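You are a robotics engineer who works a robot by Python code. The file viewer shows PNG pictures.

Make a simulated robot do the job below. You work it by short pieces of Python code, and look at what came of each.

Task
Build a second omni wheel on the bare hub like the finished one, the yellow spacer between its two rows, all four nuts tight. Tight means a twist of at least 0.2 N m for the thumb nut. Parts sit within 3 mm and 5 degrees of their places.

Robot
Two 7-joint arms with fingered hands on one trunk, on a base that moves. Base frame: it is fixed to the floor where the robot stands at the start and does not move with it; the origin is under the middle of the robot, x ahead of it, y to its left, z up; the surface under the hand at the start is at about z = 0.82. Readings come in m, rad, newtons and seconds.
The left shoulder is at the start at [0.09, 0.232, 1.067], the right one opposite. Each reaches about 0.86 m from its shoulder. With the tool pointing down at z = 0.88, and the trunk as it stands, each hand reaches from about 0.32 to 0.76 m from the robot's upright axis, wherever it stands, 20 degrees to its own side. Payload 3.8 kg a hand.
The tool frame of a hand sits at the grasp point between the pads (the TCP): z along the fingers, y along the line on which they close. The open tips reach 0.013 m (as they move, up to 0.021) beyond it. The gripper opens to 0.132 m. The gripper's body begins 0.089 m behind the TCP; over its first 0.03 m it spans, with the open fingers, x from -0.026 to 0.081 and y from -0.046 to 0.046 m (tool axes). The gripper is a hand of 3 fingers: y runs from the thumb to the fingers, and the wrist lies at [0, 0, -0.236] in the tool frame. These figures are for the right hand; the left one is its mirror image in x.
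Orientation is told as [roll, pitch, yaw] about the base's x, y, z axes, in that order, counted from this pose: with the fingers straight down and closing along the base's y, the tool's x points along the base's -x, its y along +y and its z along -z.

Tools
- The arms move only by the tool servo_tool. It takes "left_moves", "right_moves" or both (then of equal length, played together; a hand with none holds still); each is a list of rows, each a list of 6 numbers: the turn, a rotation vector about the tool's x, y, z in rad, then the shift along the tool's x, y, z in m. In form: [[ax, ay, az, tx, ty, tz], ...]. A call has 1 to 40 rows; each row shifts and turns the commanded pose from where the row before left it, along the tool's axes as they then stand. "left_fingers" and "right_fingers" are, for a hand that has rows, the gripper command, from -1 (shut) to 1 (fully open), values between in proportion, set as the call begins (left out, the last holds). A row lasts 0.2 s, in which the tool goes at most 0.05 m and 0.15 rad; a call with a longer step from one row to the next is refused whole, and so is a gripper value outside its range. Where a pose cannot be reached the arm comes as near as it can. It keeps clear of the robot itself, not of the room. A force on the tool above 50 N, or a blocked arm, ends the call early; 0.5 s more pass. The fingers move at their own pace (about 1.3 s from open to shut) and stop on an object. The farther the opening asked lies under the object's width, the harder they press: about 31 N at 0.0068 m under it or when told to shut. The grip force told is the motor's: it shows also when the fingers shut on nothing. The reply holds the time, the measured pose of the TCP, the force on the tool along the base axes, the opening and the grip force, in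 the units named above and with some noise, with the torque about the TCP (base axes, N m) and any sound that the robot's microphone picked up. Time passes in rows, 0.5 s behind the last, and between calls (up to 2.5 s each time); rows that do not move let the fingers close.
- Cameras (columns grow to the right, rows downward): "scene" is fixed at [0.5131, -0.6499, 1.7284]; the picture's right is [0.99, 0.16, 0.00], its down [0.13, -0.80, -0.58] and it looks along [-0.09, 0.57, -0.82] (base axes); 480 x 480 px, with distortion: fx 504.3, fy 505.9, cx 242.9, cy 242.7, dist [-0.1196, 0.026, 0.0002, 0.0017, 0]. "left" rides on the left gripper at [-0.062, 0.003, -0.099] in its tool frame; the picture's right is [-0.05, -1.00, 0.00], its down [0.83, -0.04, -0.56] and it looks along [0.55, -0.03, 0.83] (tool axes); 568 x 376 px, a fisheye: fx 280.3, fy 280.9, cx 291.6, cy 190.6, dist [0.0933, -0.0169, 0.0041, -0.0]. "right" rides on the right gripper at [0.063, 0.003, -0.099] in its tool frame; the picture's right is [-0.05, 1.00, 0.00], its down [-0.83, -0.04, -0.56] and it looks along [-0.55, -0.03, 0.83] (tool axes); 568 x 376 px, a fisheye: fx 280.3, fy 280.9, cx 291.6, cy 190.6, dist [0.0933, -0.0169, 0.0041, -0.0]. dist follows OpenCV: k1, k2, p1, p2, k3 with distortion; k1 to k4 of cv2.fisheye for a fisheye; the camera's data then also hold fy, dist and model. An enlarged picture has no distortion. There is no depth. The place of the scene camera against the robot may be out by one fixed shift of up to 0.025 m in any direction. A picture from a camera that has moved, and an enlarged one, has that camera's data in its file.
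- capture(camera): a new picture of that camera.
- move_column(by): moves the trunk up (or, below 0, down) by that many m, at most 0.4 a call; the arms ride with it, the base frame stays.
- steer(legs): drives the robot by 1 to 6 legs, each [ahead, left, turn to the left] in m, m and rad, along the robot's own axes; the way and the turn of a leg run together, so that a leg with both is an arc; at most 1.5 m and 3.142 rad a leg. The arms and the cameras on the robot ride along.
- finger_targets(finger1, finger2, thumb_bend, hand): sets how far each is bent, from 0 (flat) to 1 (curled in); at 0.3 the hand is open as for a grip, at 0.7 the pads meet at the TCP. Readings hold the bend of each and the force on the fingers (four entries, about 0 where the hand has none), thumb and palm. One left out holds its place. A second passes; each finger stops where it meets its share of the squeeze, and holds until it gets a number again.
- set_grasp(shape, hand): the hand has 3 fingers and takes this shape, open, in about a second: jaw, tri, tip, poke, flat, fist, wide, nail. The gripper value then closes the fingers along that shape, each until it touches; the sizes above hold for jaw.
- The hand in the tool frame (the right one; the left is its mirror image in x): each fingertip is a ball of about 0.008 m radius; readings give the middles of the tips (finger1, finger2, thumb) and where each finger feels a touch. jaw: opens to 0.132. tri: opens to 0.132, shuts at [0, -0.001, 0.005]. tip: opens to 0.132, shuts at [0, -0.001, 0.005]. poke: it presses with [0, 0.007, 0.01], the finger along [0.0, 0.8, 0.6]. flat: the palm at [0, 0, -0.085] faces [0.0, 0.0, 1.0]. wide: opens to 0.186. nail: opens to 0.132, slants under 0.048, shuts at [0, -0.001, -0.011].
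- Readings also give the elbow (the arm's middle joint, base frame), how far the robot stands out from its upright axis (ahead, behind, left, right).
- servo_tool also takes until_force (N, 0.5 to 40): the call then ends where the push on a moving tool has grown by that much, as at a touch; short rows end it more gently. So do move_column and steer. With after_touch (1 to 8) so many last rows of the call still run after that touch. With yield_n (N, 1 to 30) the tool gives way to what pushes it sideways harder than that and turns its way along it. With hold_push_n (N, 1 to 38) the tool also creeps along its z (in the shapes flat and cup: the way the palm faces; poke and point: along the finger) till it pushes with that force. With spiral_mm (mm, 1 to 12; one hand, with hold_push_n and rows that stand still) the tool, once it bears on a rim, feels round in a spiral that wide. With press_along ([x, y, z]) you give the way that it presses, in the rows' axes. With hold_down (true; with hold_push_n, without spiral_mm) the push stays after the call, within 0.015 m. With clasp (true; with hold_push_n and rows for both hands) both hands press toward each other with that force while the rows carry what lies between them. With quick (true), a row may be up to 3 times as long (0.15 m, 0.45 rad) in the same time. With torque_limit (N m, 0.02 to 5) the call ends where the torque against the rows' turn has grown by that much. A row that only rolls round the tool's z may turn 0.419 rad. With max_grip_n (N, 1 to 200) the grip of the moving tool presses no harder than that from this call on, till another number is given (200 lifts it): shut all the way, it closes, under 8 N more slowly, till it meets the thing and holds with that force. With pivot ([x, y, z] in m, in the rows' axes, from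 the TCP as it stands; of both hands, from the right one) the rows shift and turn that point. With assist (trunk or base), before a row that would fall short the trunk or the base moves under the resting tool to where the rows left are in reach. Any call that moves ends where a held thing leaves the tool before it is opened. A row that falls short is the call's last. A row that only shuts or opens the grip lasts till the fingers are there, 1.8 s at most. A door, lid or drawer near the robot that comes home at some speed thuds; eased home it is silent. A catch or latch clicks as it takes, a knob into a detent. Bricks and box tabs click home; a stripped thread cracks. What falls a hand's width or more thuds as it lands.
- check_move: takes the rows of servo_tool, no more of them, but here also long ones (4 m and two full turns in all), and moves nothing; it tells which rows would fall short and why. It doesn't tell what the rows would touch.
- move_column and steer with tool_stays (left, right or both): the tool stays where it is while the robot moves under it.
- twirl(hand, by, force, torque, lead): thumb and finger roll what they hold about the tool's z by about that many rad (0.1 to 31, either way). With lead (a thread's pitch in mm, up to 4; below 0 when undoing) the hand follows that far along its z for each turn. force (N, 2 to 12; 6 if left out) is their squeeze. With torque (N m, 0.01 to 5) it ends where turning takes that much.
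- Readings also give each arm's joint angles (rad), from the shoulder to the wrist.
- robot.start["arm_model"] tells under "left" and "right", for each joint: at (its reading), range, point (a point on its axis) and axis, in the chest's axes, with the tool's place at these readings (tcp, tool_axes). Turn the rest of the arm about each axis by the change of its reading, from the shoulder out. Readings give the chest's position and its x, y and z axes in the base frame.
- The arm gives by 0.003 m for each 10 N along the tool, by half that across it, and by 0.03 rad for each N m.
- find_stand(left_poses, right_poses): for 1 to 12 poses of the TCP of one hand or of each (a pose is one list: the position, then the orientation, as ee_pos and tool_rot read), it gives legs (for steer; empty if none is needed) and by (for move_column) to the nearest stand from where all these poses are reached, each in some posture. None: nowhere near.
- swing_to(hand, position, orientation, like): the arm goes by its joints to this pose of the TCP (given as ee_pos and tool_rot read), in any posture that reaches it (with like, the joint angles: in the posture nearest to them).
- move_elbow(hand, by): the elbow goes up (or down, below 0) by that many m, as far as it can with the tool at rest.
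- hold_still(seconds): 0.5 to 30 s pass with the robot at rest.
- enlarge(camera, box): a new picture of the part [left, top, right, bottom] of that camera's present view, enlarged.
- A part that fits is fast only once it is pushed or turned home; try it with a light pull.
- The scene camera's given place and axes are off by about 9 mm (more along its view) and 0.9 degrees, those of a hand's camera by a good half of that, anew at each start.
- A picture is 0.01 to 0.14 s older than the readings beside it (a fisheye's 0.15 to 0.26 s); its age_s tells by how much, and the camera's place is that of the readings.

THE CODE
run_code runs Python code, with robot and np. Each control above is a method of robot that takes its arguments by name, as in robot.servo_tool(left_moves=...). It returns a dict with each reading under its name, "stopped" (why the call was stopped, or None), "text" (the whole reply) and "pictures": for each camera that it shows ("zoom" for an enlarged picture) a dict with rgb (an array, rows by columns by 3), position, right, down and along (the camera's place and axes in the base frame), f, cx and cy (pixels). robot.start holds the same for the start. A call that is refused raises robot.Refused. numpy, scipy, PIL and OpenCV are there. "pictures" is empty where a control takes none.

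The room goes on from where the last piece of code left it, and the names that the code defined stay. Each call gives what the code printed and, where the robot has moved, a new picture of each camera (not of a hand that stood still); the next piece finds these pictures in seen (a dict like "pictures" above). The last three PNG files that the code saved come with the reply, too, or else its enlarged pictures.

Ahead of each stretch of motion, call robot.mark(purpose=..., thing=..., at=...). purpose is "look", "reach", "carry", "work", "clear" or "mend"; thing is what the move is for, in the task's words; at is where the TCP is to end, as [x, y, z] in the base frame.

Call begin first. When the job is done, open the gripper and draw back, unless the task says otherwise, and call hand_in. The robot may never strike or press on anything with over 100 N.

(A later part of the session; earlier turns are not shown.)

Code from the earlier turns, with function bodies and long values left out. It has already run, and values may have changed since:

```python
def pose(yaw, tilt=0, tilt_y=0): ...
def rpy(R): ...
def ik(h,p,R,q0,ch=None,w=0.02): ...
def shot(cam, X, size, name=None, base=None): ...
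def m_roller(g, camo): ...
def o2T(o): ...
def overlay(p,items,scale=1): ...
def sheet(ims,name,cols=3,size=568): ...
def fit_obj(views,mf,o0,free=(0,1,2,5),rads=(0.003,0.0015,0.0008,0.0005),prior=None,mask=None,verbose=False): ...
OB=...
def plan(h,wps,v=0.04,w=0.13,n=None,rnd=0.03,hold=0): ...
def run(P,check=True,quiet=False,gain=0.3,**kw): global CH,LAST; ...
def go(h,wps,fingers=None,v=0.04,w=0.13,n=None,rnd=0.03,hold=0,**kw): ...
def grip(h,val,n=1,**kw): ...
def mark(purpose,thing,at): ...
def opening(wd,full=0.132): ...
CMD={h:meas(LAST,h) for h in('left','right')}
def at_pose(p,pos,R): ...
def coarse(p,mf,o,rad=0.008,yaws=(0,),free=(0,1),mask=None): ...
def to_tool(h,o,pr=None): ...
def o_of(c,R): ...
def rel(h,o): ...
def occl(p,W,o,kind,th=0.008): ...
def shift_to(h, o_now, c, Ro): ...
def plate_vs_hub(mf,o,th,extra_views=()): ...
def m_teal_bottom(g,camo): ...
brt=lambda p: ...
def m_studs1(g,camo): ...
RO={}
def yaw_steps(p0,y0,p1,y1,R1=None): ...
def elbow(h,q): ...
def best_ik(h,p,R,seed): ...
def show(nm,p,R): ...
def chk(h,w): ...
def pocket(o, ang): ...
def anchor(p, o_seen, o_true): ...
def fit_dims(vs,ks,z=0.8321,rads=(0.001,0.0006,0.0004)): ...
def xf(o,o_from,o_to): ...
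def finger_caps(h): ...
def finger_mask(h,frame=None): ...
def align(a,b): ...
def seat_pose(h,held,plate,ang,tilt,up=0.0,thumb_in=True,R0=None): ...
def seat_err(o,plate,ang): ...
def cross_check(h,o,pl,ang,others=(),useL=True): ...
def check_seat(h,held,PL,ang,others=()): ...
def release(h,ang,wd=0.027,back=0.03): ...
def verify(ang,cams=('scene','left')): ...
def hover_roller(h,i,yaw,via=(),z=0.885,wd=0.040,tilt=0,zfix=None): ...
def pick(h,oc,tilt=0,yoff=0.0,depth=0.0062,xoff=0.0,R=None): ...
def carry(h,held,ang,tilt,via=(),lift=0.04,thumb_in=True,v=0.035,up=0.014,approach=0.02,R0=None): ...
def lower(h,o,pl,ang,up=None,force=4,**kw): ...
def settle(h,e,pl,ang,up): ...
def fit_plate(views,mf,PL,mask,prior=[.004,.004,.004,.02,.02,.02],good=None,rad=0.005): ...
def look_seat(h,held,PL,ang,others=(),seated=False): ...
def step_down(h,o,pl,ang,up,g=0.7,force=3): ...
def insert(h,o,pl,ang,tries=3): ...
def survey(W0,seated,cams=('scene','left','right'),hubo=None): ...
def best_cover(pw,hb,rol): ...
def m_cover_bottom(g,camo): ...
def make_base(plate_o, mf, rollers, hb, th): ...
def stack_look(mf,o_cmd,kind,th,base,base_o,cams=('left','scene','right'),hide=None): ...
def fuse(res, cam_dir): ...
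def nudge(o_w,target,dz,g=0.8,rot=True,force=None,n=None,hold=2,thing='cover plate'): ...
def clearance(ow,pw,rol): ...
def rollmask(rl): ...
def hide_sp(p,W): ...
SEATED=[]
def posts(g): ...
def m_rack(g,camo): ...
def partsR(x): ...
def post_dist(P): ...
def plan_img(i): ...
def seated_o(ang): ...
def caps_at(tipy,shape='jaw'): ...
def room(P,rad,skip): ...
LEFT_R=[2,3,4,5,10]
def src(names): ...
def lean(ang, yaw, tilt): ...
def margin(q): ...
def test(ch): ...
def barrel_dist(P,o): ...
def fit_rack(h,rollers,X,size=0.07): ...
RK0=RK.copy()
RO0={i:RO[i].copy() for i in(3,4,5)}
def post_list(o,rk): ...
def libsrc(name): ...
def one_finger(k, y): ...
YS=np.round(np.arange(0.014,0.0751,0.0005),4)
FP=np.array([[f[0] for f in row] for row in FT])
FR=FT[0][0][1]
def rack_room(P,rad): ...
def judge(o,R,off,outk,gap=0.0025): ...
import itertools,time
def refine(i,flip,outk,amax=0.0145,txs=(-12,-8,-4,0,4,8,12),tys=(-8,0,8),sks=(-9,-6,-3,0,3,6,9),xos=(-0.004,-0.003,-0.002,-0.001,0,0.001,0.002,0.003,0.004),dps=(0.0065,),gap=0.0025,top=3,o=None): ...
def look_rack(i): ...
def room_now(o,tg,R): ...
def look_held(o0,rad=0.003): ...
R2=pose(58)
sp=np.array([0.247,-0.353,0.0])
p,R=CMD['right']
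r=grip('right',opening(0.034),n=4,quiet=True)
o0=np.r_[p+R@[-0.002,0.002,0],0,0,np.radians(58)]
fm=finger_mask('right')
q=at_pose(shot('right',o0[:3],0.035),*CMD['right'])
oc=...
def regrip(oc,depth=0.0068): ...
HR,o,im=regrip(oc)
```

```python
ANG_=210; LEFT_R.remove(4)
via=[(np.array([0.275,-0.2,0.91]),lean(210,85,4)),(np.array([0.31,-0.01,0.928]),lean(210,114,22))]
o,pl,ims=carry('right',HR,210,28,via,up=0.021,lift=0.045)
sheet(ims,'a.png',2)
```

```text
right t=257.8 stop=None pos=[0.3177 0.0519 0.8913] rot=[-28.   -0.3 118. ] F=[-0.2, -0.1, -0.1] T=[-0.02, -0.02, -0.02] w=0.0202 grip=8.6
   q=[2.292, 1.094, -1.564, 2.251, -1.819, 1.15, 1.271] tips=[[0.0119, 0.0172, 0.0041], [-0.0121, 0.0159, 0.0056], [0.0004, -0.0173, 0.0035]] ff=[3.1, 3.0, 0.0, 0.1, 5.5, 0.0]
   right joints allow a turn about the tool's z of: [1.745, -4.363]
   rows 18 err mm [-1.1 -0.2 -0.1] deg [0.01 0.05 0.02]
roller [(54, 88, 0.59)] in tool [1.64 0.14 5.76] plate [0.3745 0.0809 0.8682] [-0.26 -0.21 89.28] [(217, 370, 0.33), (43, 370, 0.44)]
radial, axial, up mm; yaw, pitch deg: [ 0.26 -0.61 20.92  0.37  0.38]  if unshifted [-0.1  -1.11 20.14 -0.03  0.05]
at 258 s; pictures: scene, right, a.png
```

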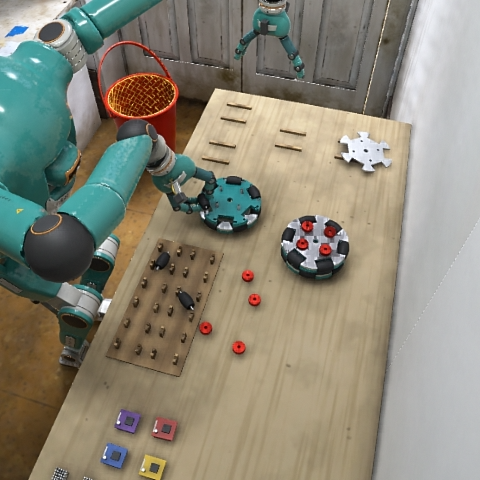

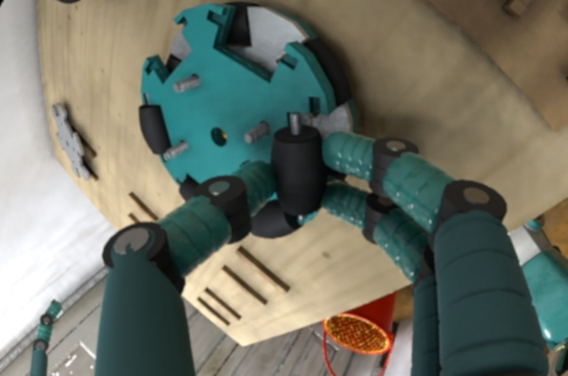

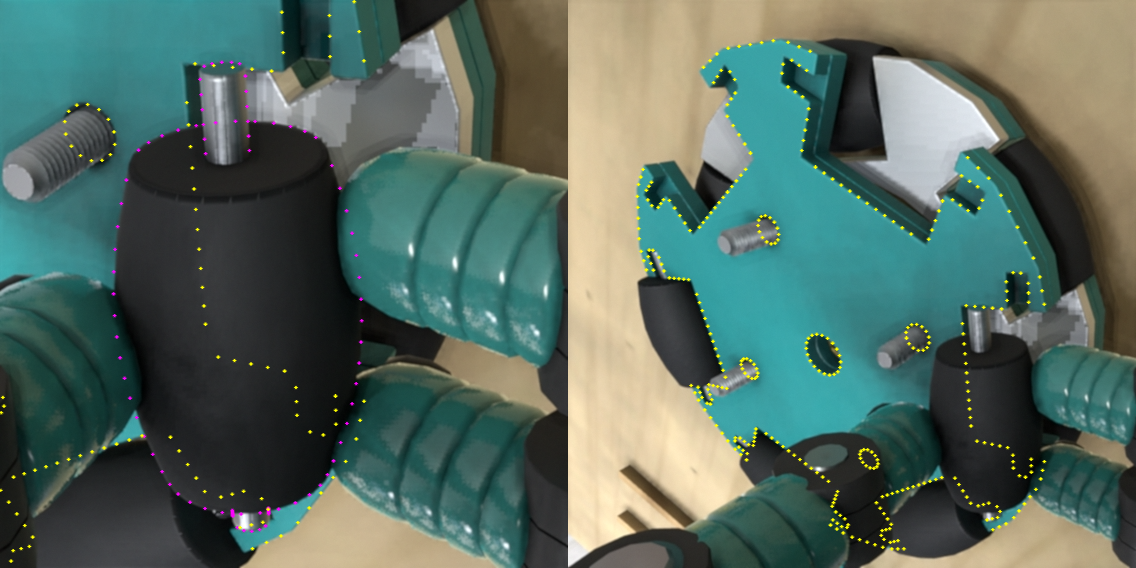

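```python
o,pl,ims=insert('right',o,pl,210)
sheet(ims[-2:],'a.png',2)
```

```text
down None [-0.2, 0.4, 0.1] [3.2, 2.8, 0.1, 0.1, 5.5, 0.0]
roller [(53, 88, 0.53)] in tool [1.63 0.17 5.79] plate [0.3749 0.0809 0.8687] [-0.29 -0.19 89.26] [(236, 370, 0.36), (54, 370, 0.56)]
radial, axial, up mm; yaw, pitch deg: [ 0.43 -0.37 12.14  0.39  0.3 ]  if unshifted [ 0.42 -0.36 12.18  0.35  0.35]
down stopped in row 4 (right hand): the force on the tool changed by as much as was asked; the commanded pose now lies on the row's line, as far along as the tool got [-1.4, -1.2, -0.5] [3.7, 3.0, 0.0, 0.0, 5.2, 0.0]
roller [(43, 88, 0.44)] in tool [1.67 0.05 6.06] plate [0.3744 0.0807 0.8691] [-0.25 -0.15 89.43] [(239, 370, 0.38), (60, 370, 0.62)]
radial, axial, up mm; yaw, pitch deg: [-0.15 -0.1   3.41  0.28  0.84]  if unshifted [ 0.08 -0.15  3.6   0.55  0.26]
at 261 s; pictures: scene, right, a.png
```

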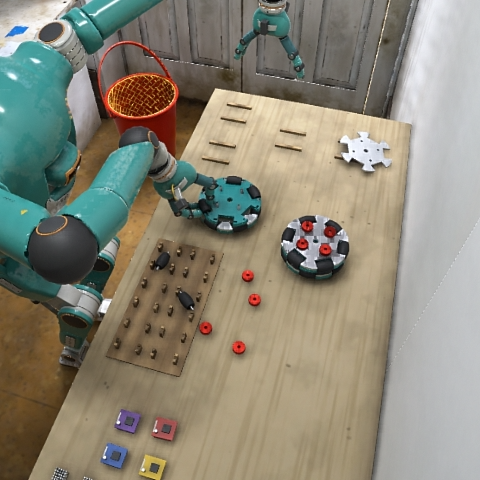

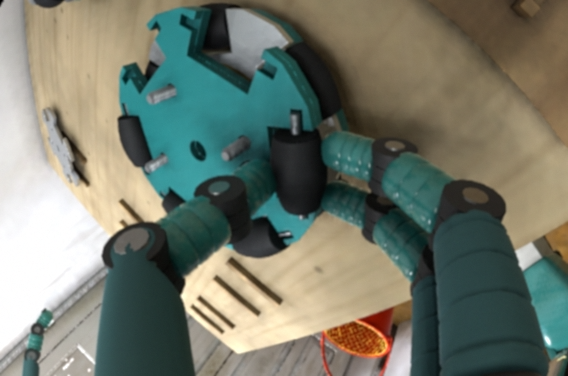

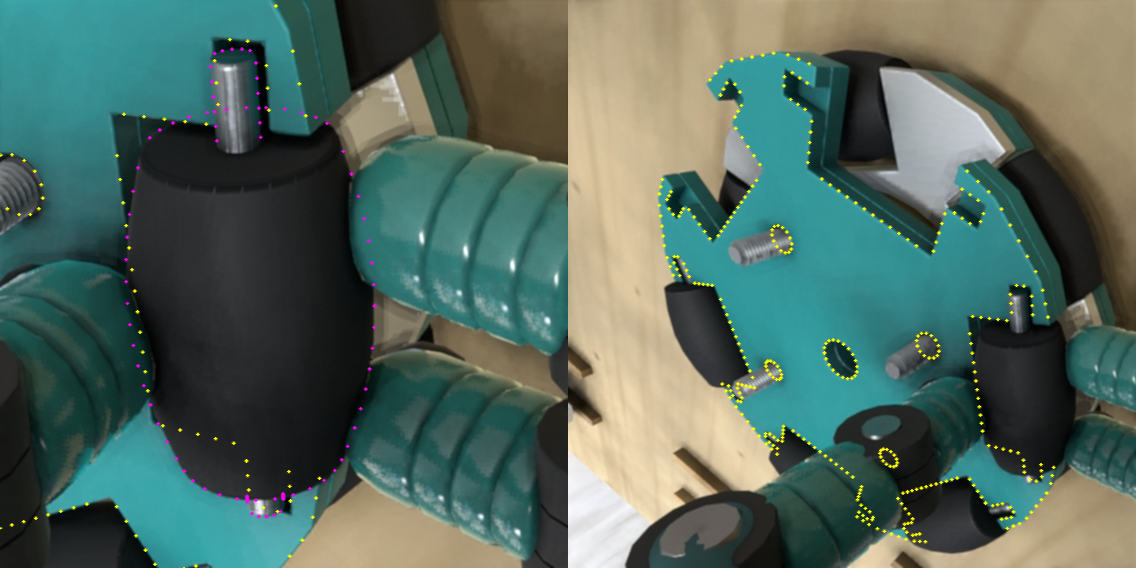

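```python
held=rel('right',o); c,d,n=pocket(pl,210); p,R=CMD['right']; tg=p+d*0.0004-n*0.0026
mark('carry','roller',tg)
r=run({'right':[(tg+n*0.0018,R),(tg+n*0.0007,R),(tg,R),(tg,R),(tg,R)]},gain=0,until_force=3,quiet=True); print(r['stopped'],r['right_contact_force'],r['right_finger forces'])
o,pl,ims=look_seat('right',held,pl,210,SEATED,seated=True); sheet(ims,'a.png',2)
```

```text
None [-1.1, -1.1, 0.1] [4.1, 3.0, 0.0, 0.1, 5.6, 0.0]
roller [(37, 88, 0.24)] in tool [1.61 0.14 5.98] plate [0.3738 0.0808 0.8681] [-0.21 -0.13 89.6 ] [(221, 370, 0.38), (61, 370, 0.43)]
radial, axial, up mm; yaw, pitch deg: [-0.15 -0.01  1.82 -0.26 -0.23]  if unshifted [-0.26  0.05  1.79  0.45  0.84]
at 262 s; pictures: scene, a.png
```

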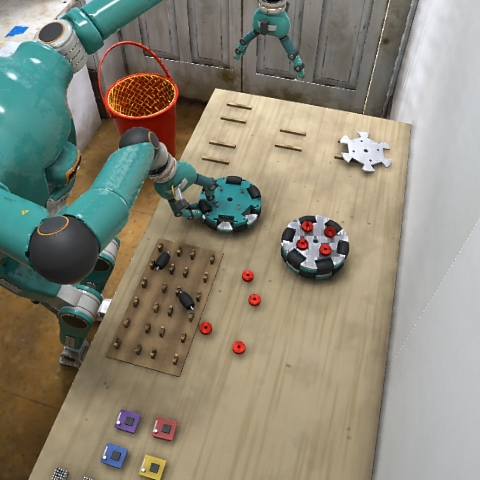

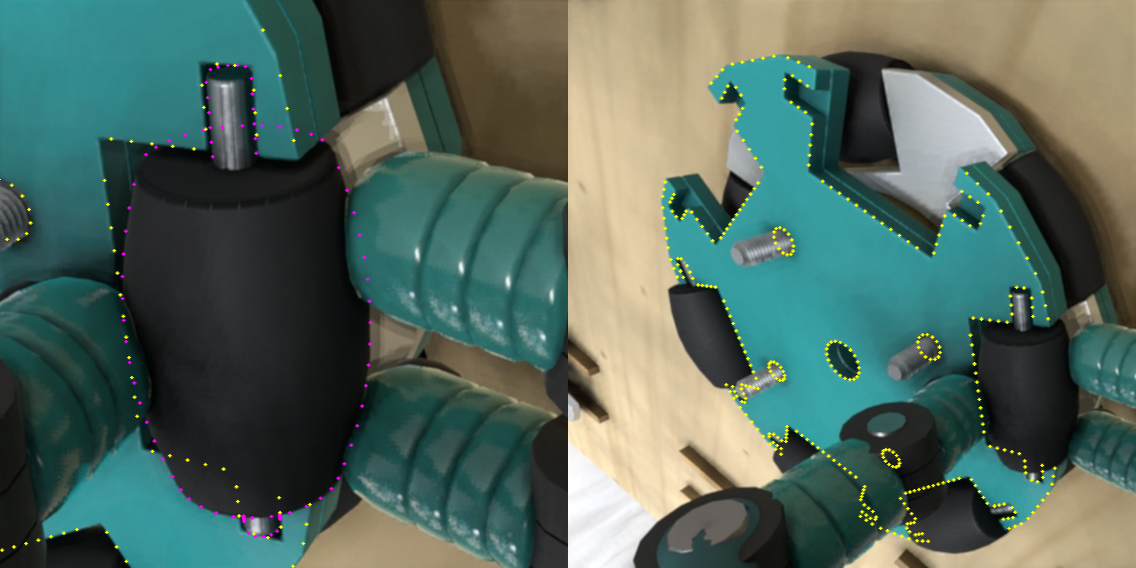

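```python
def judge2(o,R,off,tipy):
    tg=o[:3]-R@np.array(off); res=[]; gaps=[]; els=[]
    j1=int(np.argmin(np.abs(YS-tipy)))
    for k in range(3):
        tips=tg+FP[k,:30,0]@R.T; bd=barrel_dist(tips,o)-0.008; j0=int(np.argmax(bd>=0))
        P=tg+FP[k,[min(j0,j1),j1]].reshape(-1,3)@R.T; res.append(rack_room(P,np.tile(FR,2)).min()); gaps.append(bd[j1])
        Q=(tips[j0]-o[:3])@o2T(o)[1]; els.append((Q[0],np.degrees(np.arctan2(Q[2],abs(Q[1])))))
    return res,gaps,els,tg
def search3(i,flip,txs,tys,sks,xos,yos,dps,tipys,top=6):
    o=RO[i]; y0=np.degrees(o[5])%180; L=[]
    for tx,ty,sk,xo,yo,dp,tipy in itertools.product(txs,tys,sks,xos,yos,dps,tipys):
        R=pose(y0+flip+sk,tx,ty); res,gaps,els,tg=judge2(o,R,(xo,yo,dp),tipy)
        a=np.abs(np.array(els)[:,0])
        if a[:2].max()>0.0146: continue
        L.append((min(min(res),min(gaps)+0.001)-abs(ty)*6e-5-abs(sk)*6e-5-abs(tx)*1e-5-max(dp-0.007,0)*0.2,(round(y0+flip+sk,1),tx,ty,xo,yo,dp,tipy),res,gaps,els,tg))
    L.sort(key=lambda a:-a[0])
    for b in L[:top]:
        q,e=ik('right',b[5],pose(*b[1][:3]),[2.4,1.35,-1.76,2.1,-1.27,1.3,np.clip(1.59-np.radians(b[1][0]-73),-2.9,2.9)])
        print(i,b[1],'room',np.round(np.array(b[2])*1000,1),'gap',np.round(np.array(b[3])*1000,1),'a/elev',np.round(np.array(b[4])*[1000,1]).tolist(),'ik',round(e,4),round(q[3],2))
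    return L
# put the two rollers back into the frame of the rack fit
RK=RK0.copy(); RO[5]=RO0[5].copy(); RO[5][2]=RK[2]-0.0057; RO[5][4]=0
RO[3]=np.r_[0.2565-0.0011,-0.0811+0.0006,RK[2]-0.0057,0,0,np.radians(72.97)]
t0=time.time()
A=search3(3,180,(-20,-16,-12,-8),(0,-6),(-6,-3,0,3),(-0.002,0,0.002),(0,0.001,0.002),(0.007,0.0085),(0.020,0.021))
B=search3(5,0,(0,4,8,12),(0,6),(0,3,6,9),(0.001,0.0025,0.004),(-0.002,-0.001,0),(0.007,0.0085),(0.020,0.021))
print(time.time()-t0)
```

```text
3 (np.float64(250.0), -16, 0, 0, 0.002, 0.0085, 0.021) room [5.5 1.5 1.4] gap [1.  0.3 3.5] a/elev [[11.0, 26.0], [-13.0, 27.0], [1.0, -3.0]] ik 0.0001 2.44
3 (np.float64(250.0), -16, 0, 0, 0.001, 0.0085, 0.02) room [5.5 1.5 1.4] gap [1.  0.3 1.5] a/elev [[11.0, 26.0], [-13.0, 27.0], [1.0, -3.0]] ik 0.0001 2.44
3 (np.float64(247.0), -16, 0, 0, 0, 0.0085, 0.02) room [4.  1.5 2.4] gap [2.3 0.9 0.5] a/elev [[10.0, 25.0], [-14.0, 27.0], [2.0, -3.0]] ik 0.0 2.43
3 (np.float64(247.0), -16, 0, 0, 0.001, 0.0085, 0.021) room [4.  1.4 2.2] gap [2.3 0.9 2.4] a/elev [[10.0, 25.0], [-14.0, 27.0], [2.0, -3.0]] ik 0.0 2.43
3 (np.float64(247.0), -16, -6, 0, 0.001, 0.0085, 0.021) room [3.9 1.7 1.9] gap [2.2 1.1 2.4] a/elev [[10.0, 21.0], [-13.0, 31.0], [3.0, -3.0]] ik 0.0 2.37
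3 (np.float64(250.0), -16, -6, 0, 0.001, 0.0085, 0.02) room [5.4 2.  1.8] gap [0.9 0.5 1.5] a/elev [[11.0, 22.0], [-12.0, 31.0], [2.0, -3.0]] ik 0.0 2.38
5 (np.float64(139.7), 0, 0, 0.004, 0, 0.0085, 0.02) room [5.8 1.3 1.2] gap [0.4 3.6 0.4] a/elev [[-10.0, 10.0], [14.0, 10.0], [6.0, 13.0]] ik 0.0 1.98
5 (np.float64(139.7), 0, 0, 0.004, 0, 0.007, 0.02) room [5.  0.7 0.8] gap [0.2 3.4 0.1] a/elev [[-10.0, 5.0], [14.0, 6.0], [6.0, 9.0]] ik 0.0 1.99
5 (np.float64(139.7), 0, 6, 0.004, 0, 0.0085, 0.02) room [5.2 1.2 1.7] gap [0.5 3.5 0.3] a/elev [[-10.0, 12.0], [14.0, 5.0], [7.0, 12.0]] ik 0.0001 2.07
5 (np.float64(139.7), 0, 0, 0.004, 0, 0.0085, 0.021) room [5.4 0.8 0.7] gap [1.3 4.5 1.4] a/elev [[-10.0, 10.0], [14.0, 10.0], [6.0, 13.0]] ik 0.0 1.98
5 (np.float64(139.7), 0, 6, 0.004, 0, 0.007, 0.02) room [4.5 0.7 1.4] gap [0.2 3.3 0.1] a/elev [[-10.0, 8.0], [14.0, 0.0], [6.0, 8.0]] ik 0.0001 2.07
5 (np.float64(139.7), 0, 0, 0.004, -0.001, 0.0085, 0.02) room [5.3 0.7 1.7] gap [ 1.3  4.5 -0.6] a/elev [[-10.0, 10.0], [14.0, 10.0], [6.0, 13.0]] ik 0.0 1.99
3.82582426071167
at 262 s; pictures: none, as the robot has not moved
```

```python
release('right',210,back=0.02)
p,R=CMD['right']; Rg=pose(139.7,0,2); OFF=np.array([0.004,0,0.0083]); tg=RO[5][:3]-Rg@OFF; hv=np.r_[tg[:2],0.866]
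mark('reach','roller',tg)
r=go('right',[(p+np.array([0.0,-0.008,0.022]),lean(210,121,22)),(np.array([0.318,-0.08,0.90]),lean(210,133,6)),(hv+[0,0,0.02],Rg),(hv,Rg)],fingers=opening(0.0235),v=0.03,rnd=0.015,hold=2)
oc,rk=look_rack(5); print(RO[5],RK); RK=rk.copy(); RO[5]=oc.copy()
tg=oc[:3]-Rg@OFF; print('off by',np.round((CMD['right'][0]-tg)*1000,1),'room, gap, a:',room_now(oc,tg,Rg))
sheet(verify(210),'b.png',2)
```

```text
released None 0.0283 [0.6, -0.2, -0.5]
right t=266.3 stop=None pos=[ 0.324  -0.1645  0.8646] rot=[ -0.3   2.2 139.7] F=[-1.0, 0.4, -0.5] T=[0.02, 0.01, -0.01] w=0.0229 grip=0.1
   q=[2.224, 1.466, -1.646, 2.007, -1.374, 1.393, 0.115] tips=[[0.0117, 0.02, 0.005], [-0.0123, 0.0191, 0.0049], [0.0003, -0.0205, 0.0043]] ff=[0.0, 0.1, 0.0, 0.1, 0.0, 0.0]
   right joints allow a turn about the tool's z of: [2.793, -3.142]
   rows 12 err mm [ 2.   0.2 -1.4] deg [ 0.07 -0.36 -0.  ]
[ 0.3246 -0.168   0.8369] [  0.       0.0528 133.8983] [(70, 88, 0.46)]
[ 0.2852 -0.169   0.8424] [ 0.      0.     -6.9407] [(109, 384, 0.29)]
[[-31.4, 2.1], [-41.3, 14.3], [-37.0, 17.8], [-27.1, 5.7]] 5.5
[[-1.6, -34.5], [-11.5, -22.3], [-7.2, -18.7], [2.7, -30.9]] 5.5
[[2.8, 30.0], [-7.1, 42.2], [-2.8, 45.7], [7.2, 33.5]] 5.5
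[[32.6, -6.6], [22.7, 5.6], [27.0, 9.1], [36.9, -3.0]] 5.5
[ 0.3253 -0.1675  0.836   0.      0.      2.3339] [ 0.286  -0.1685  0.8417  0.      0.     -0.1234]
off by [ 1.3  0.6 20.5] room, gap, a: [[5.7, 0.4, -9.9], [1.8, 2.6, 14.1], [0.9, 0.8, 6.2]]
plate by scene [0.3747 0.0825 0.8671] 89.68911824735723 [(307, 370, 0.19)]
at 266 s; pictures: scene, right, a.png, b.png
```

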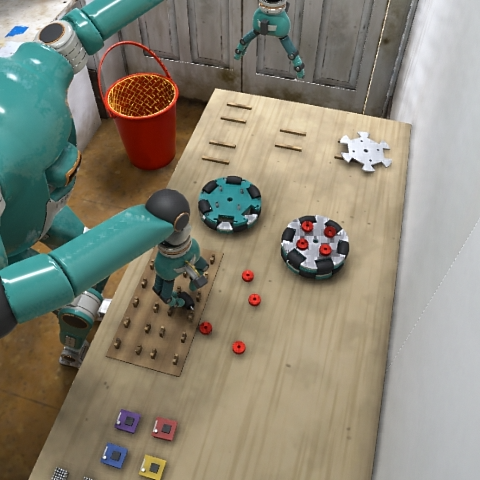

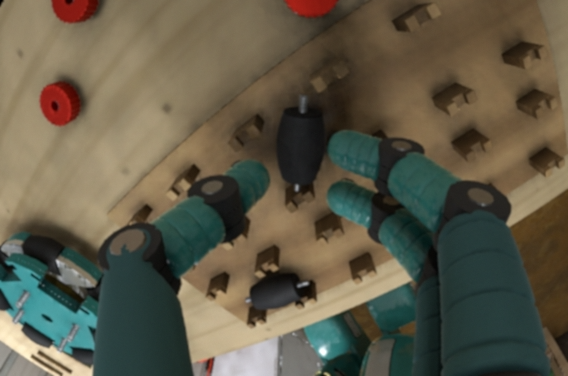

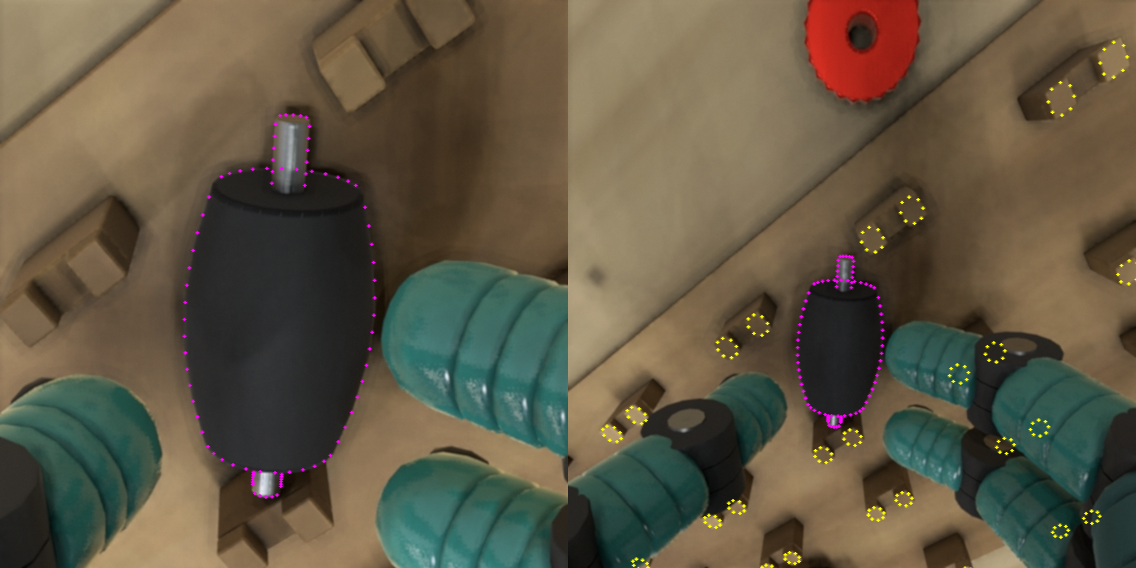

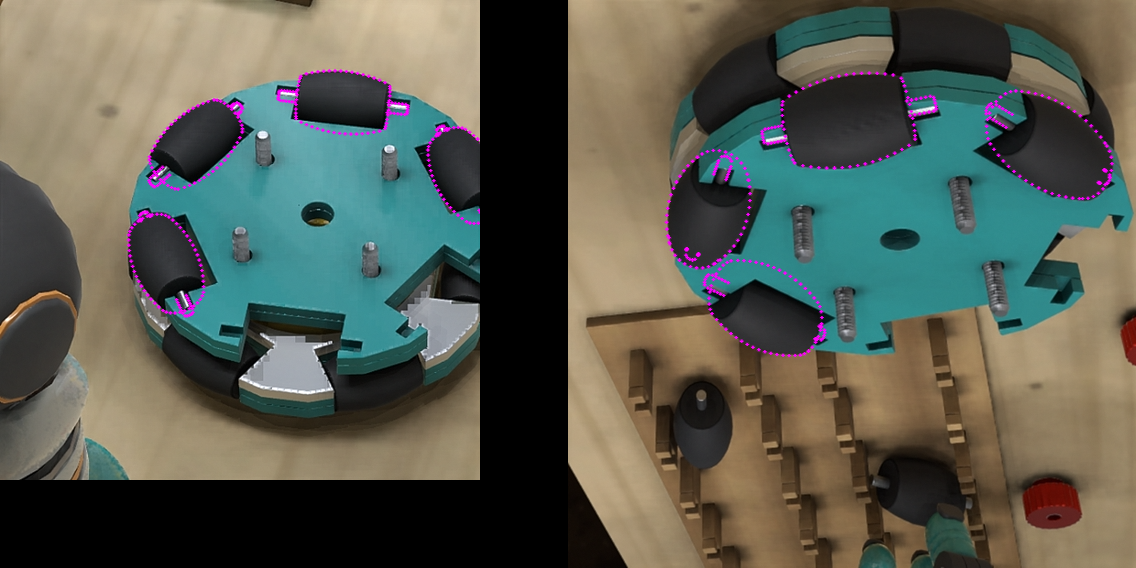

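```python
OB['p2'][:2]=[0.3747,0.0825]; OB['p2'][5]=np.radians(89.69); SEATED[:]=[seated_o(a) for a in(90,30,150,210)]
p,R=CMD['right']; t1=np.r_[p[:2]+0.8*(tg[:2]-p[:2]),tg[2]+0.009]
mark('reach','roller',tg)
r=run({'right':[(t1+[0,0,dz],Rg) for dz in(0.008,0.004,0.001,0,0,0)]},gain=0,quiet=True); print(r['right_contact_force'],r['right_finger forces'])
oc,rk=look_rack(5); RK=rk.copy(); RO[5]=oc.copy()
tg=oc[:3]-Rg@OFF; print('off by',np.round((CMD['right'][0]-tg)*1000,1),'room, gap, a:',room_now(oc,tg,Rg),room_now(oc,np.r_[CMD['right'][0][:2],tg[2]],Rg))
```

```text
[0.9, -0.8, 0.6] [0.1, 0.1, 0.0, 0.0, 0.1, 0.0]
[ 0.3248 -0.1675  0.838 ] [  0.       0.4115 133.9682] [(68, 88, 0.43)]
[ 0.2852 -0.1685  0.8434] [ 0.      0.     -6.8785] [(115, 384, 0.42)]
[[-31.3, 2.2], [-41.3, 14.4], [-36.9, 17.9], [-27.0, 5.7]] 5.2
[[-1.6, -34.4], [-11.5, -22.2], [-7.1, -18.7], [2.8, -30.9]] 5.4
[[2.9, 30.1], [-7.0, 42.2], [-2.7, 45.8], [7.2, 33.6]] 5.4
[[32.7, -6.5], [22.8, 5.7], [27.1, 9.2], [37.0, -3.0]] 5.6
off by [ 0.1 -0.4  7.9] room, gap, a: [[5.8, 0.4, -9.9], [1.8, 2.6, 14.1], [0.8, 0.8, 6.1]] [[5.9, 0.6, -10.2], [1.5, 2.7, 13.8], [0.7, 0.6, 5.8]]
at 268 s; pictures: scene, right, a.png
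```

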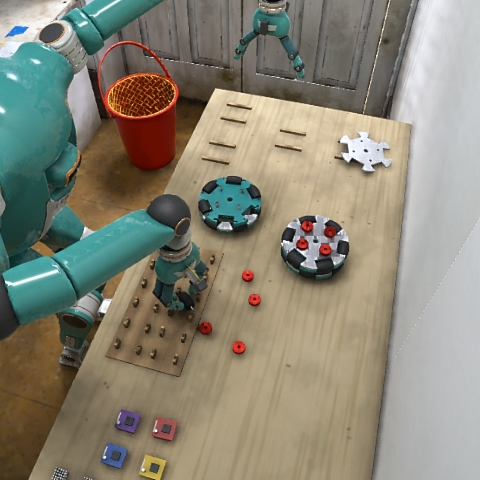

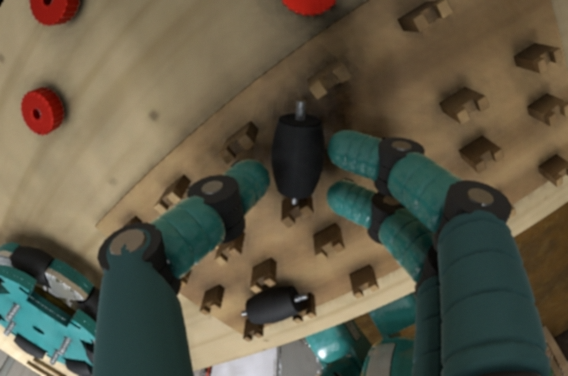

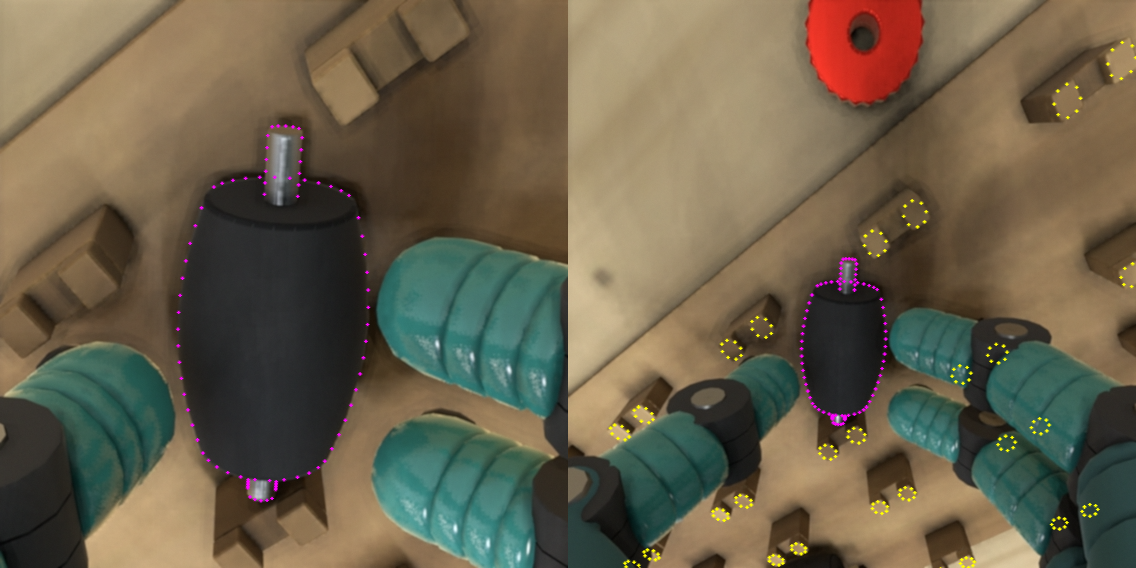

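```python
p,R=CMD['right']; t1=np.r_[p[:2]+[-0.0001,0.0003],tg[2]-0.0002]
mark('reach','roller',t1)
r=run({'right':[(t1+[0,0,dz],Rg) for dz in(0.005,0.0025,0.0008,0,0)]},gain=0,until_force=2.5,quiet=True); print(r['stopped'],r['right_ee_pos'],r['right_contact_force'],r['right_finger forces'])
if not r['stopped']:
    r=grip('right',opening(0.012),n=3,max_grip_n=8,quiet=True); print('width',r['right_width'],r['right_finger forces'],r['right_contact_force'],r['right_fingertips'])
HR,o,im=look_held(oc); sheet([im],'a.png',1)
```

```text
None [0.3217, -0.1647, 0.8448] [-0.6, 0.5, 0.7] [0.0, 0.0, 0.0, 0.0, 0.3, 0.0]
width 0.0186 [3.9, 2.1, 0.0, 0.0, 6.2, 0.1] [0.4, 0.2, -0.9] [[0.0123, 0.0169, 0.0053], [-0.0122, 0.0156, 0.0049], [-0.0004, -0.0163, 0.0025]]
held [4.13 0.22 7.53] [-4.97 -0.08] [(66, 88, 0.21)]
at 270 s; pictures: scene, right, a.png
```

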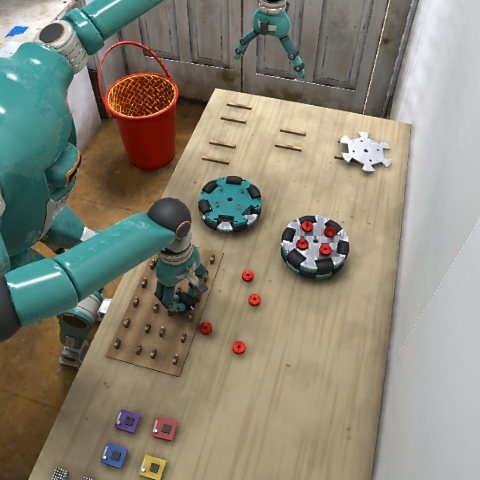

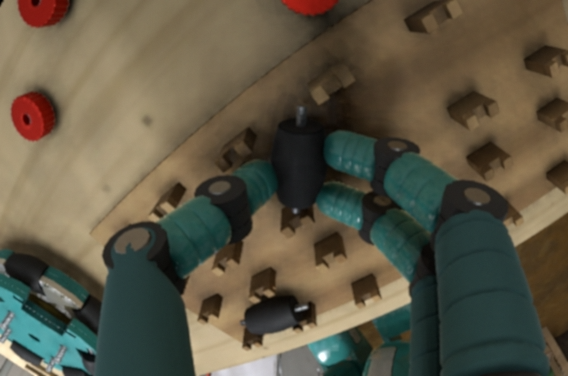

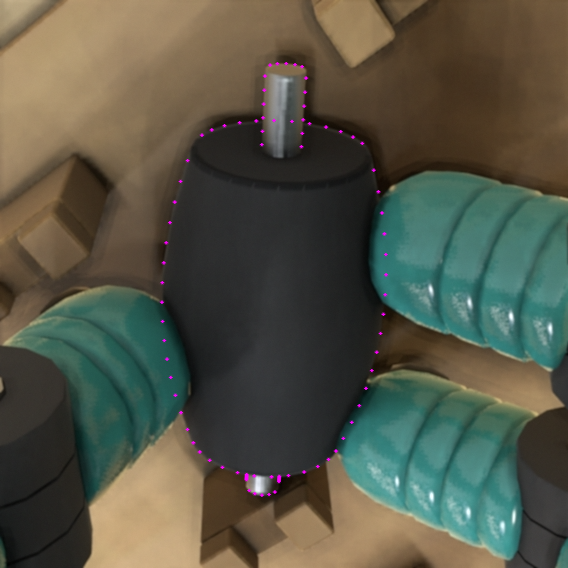

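```python
ANG_=270; LEFT_R.remove(5)
tp,tR=seat_pose('right',HR,OB['p2'],270,28,0.021,True,None); p,R=CMD['right']
mark('carry','roller',tp)
ps=[(p+[0,0,dz],R) for dz in(0.002,0.006,0.013)]
CMD0=CMD['right']; CMD['right']=ps[-1]
ps+=plan('right',[(p+[0,0,0.045],R),(np.array([0.352,-0.06,0.92]),lean(270,168,14)),(tp+[0,0,0.02],tR),(tp,tR)],v=0.035,w=0.14,rnd=0.02,hold=2); CMD['right']=CMD0
r=run({'right':ps})
o,pl,ims=look_seat('right',HR,OB['p2'].copy(),270,SEATED); sheet(ims,'a.png',2)
```

```text
right t=273.4 stop=None pos=[0.3709 0.0194 0.8914] rot=[ -28.1    2.5 -176.1] F=[-0.9, 0.5, 0.5] T=[-0.01, 0.0, 0.01] w=0.0174 grip=6.5
   q=[2.075, 1.197, -1.415, 1.772, -1.121, 1.087, -0.698] tips=[[0.0123, 0.0169, 0.0053], [-0.0119, 0.0144, 0.0043], [-0.0006, -0.0175, 0.0037]] ff=[3.0, 1.2, 0.0, 0.1, 4.2, 0.0]
   right joints allow a turn about the tool's z of: [4.363, -2.269]
   rows 16 err mm [ 0.7  0.6 -0.6] deg [ 0.17 -0.11 -0.11]
roller [(59, 88, 0.32)] in tool [ 4.13 -0.01  8.91] plate [0.3736 0.0812 0.8669] [ 0.15 -0.11 89.71] [(214, 370, 0.36), (45, 370, 0.32)]
radial, axial, up mm; yaw, pitch deg: [-2.36  1.17 19.99 -0.09  2.58]  if unshifted [-1.51  1.19 21.11  0.06  0.18]
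at 273 s; pictures: scene, right, a.png
```

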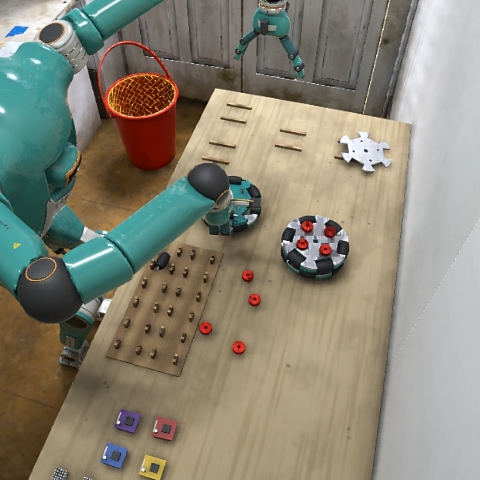

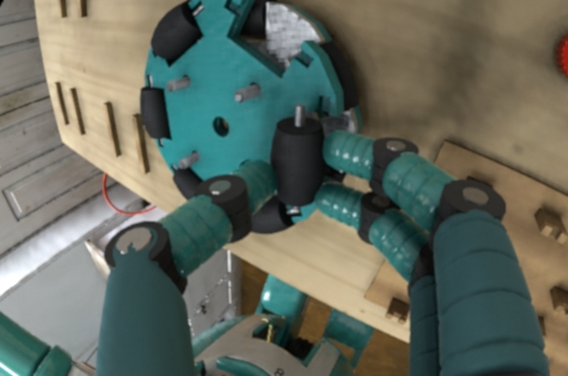

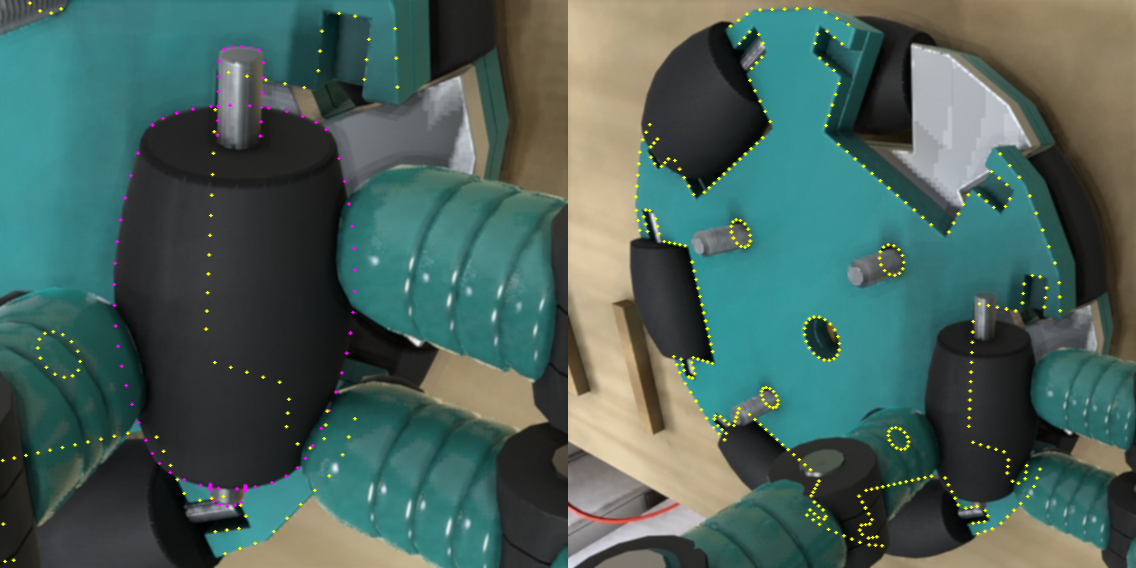

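```python
o,pl,ims=insert('right',o,pl,270)
sheet(ims,'a.png',2)
```

```text
down None [0.7, -0.5, 0.3] [3.1, 1.2, 0.1, 0.0, 4.1, 0.0]
roller [(53, 88, 0.36)] in tool [ 4.17 -0.04  8.73] plate [0.3746 0.0819 0.8683] [ 0.03 -0.1  89.7 ] [(218, 370, 0.41), (48, 370, 0.44)]
radial, axial, up mm; yaw, pitch deg: [-0.1  -0.49 11.37  0.45  0.8 ]  if unshifted [-0.16 -0.53 11.19 -0.01 -0.12]
down None [-0.5, -1.4, 0.3] [3.3, 1.1, 0.0, 0.0, 3.9, 0.0]
roller [(25, 88, 0.24)] in tool [ 4.23 -0.05  8.88] plate [0.3744 0.0818 0.8686] [-0.14 -0.31 89.73] [(234, 370, 0.43), (62, 370, 0.47)]
radial, axial, up mm; yaw, pitch deg: [-0.22  0.06  0.44 -0.27 -0.37]  if unshifted [-0.14  0.    0.57  0.03 -0.17]
at 276 s; pictures: scene, right, a.png
```

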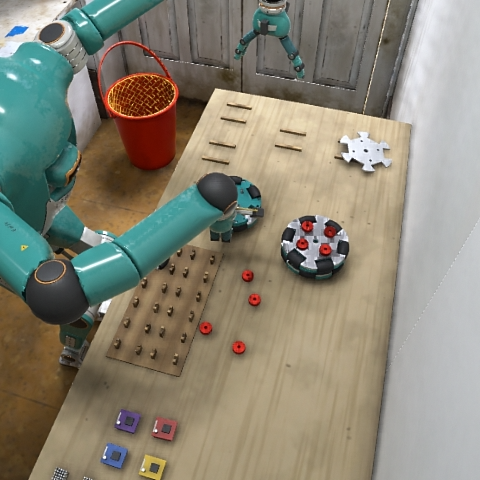

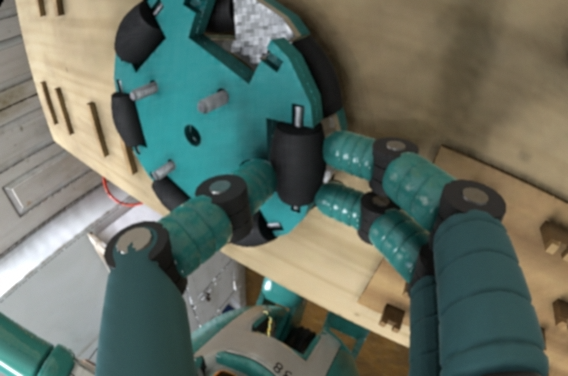

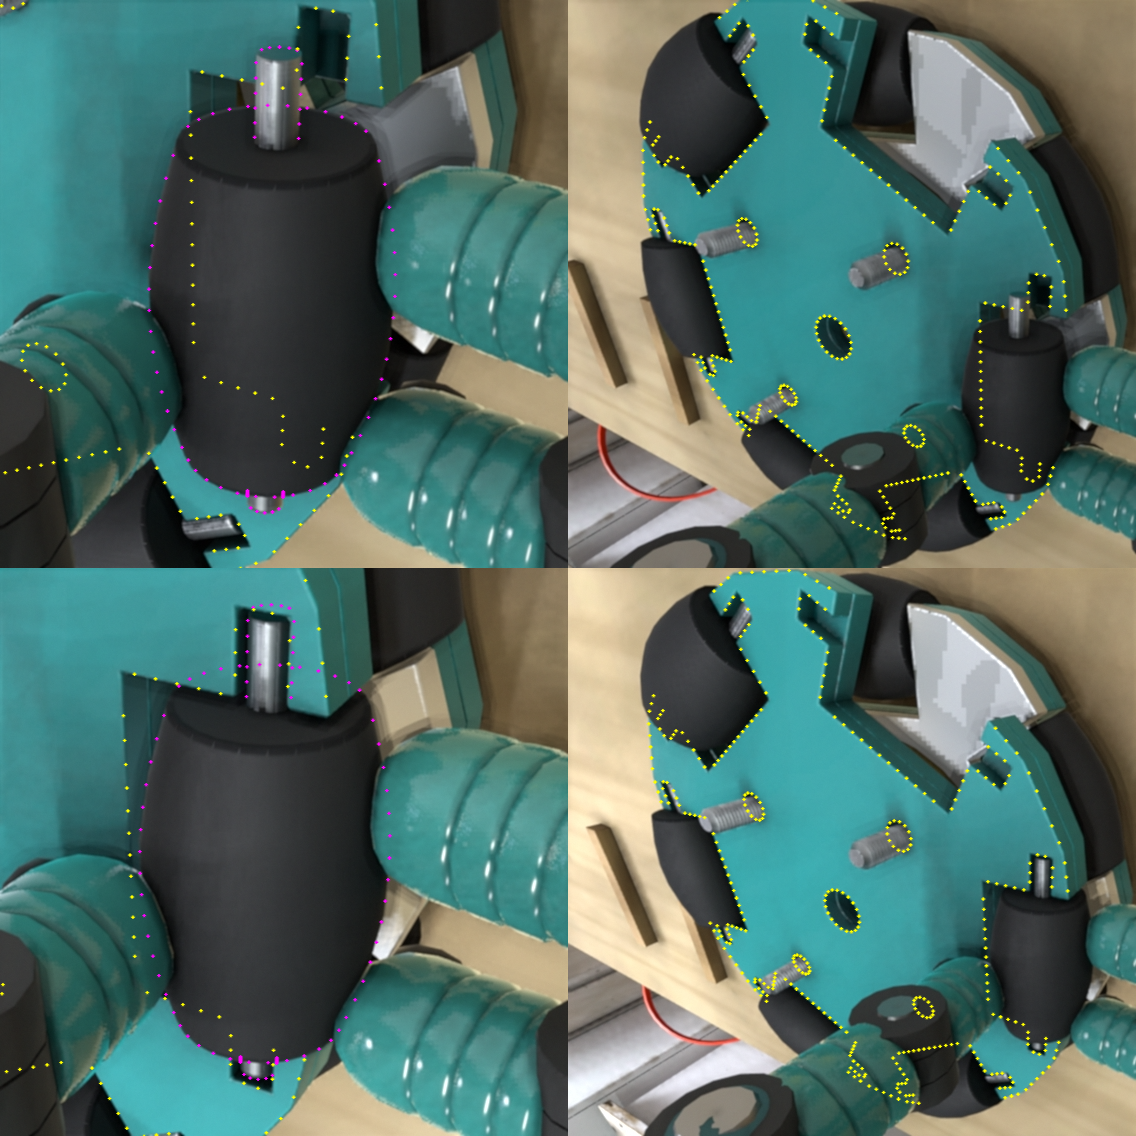

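```python
release('right',270,back=0.02)
p,R=CMD['right']; Rg=pose(249,-16,-3); OFF=np.array([0.0,0.001,0.0082]); tg=RO[3][:3]-Rg@OFF; hv=tg+[0,0,0.022]
wps=[(p+np.array([-0.006,-0.008,0.022]),lean(270,190,20)),(np.array([0.30,-0.05,0.91]),lean(200,228,13)),(hv+[0,0,0.02],Rg),(hv,Rg)]
print(chk('right',wps+[(tg,Rg)]))
mark('reach','roller',tg)
r=go('right',wps,fingers=opening(0.024),v=0.03,w=0.15,rnd=0.015,hold=2)
RK=RK0.copy(); oc,rk=look_rack(3); print(RO[3],RK); RK=rk.copy(); RO[3]=oc.copy()
tg=oc[:3]-Rg@OFF; print('off by',np.round((CMD['right'][0]-tg)*1000,1),'room, gap, a:',room_now(oc,tg,Rg))
sheet(verify(270),'b.png',2)
```

```text
released None 0.0267 [0.3, 0.2, 0.5]
every row is in reach
right t=281.0 stop=None pos=[ 0.252  -0.0794  0.8656] rot=[  16.1   -3.  -111.7] F=[-0.2, -0.5, -0.5] T=[0.01, 0.01, 0.01] w=0.0228 grip=0.0
   q=[2.257, 1.253, -1.56, 2.402, -1.613, 1.499, -1.138] tips=[[0.0123, 0.0197, 0.0056], [-0.0124, 0.0197, 0.0054], [0.0, -0.0207, 0.0042]] ff=[0.0, 0.0, 0.0, 0.0, 0.0, 0.0]
   right joints allow a turn about the tool's z of: [4.014, -1.745]
   rows 14 err mm [-0.5 -0.5  0. ] deg [-0.17 -0.02  0.1 ]
[ 0.255  -0.0799  0.8354] [ 0.     -0.3197 72.7578] [(66, 88, 0.51)]
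[ 0.2854 -0.1682  0.8411] [ 0.      0.     -7.1626] [(79, 384, 0.38)]
[[-0.0, -29.3], [-15.5, -32.1], [-16.5, -26.6], [-1.0, -23.8]] 5.8
[[46.4, -21.1], [31.0, -23.8], [30.0, -18.3], [45.4, -15.6]] 5.5
[[-7.8, 14.1], [-23.2, 11.4], [-24.2, 16.9], [-8.7, 19.6]] 5.8
[[38.7, 22.4], [23.2, 19.6], [22.2, 25.1], [37.7, 27.9]] 5.6
[ 0.2554 -0.0805  0.836   0.      0.      1.2736] [ 0.286  -0.1685  0.8417  0.      0.     -0.1234]
off by [ 0.2 -0.8 22.6] room, gap, a: [[5.4, 0.7, 11.0], [2.1, -0.0, -12.9], [1.8, 2.1, 1.7]]
plate by scene [0.3746 0.0826 0.8671] 89.77912615684446 [(330, 370, 0.19)]
at 281 s; pictures: scene, right, a.png, b.png
```

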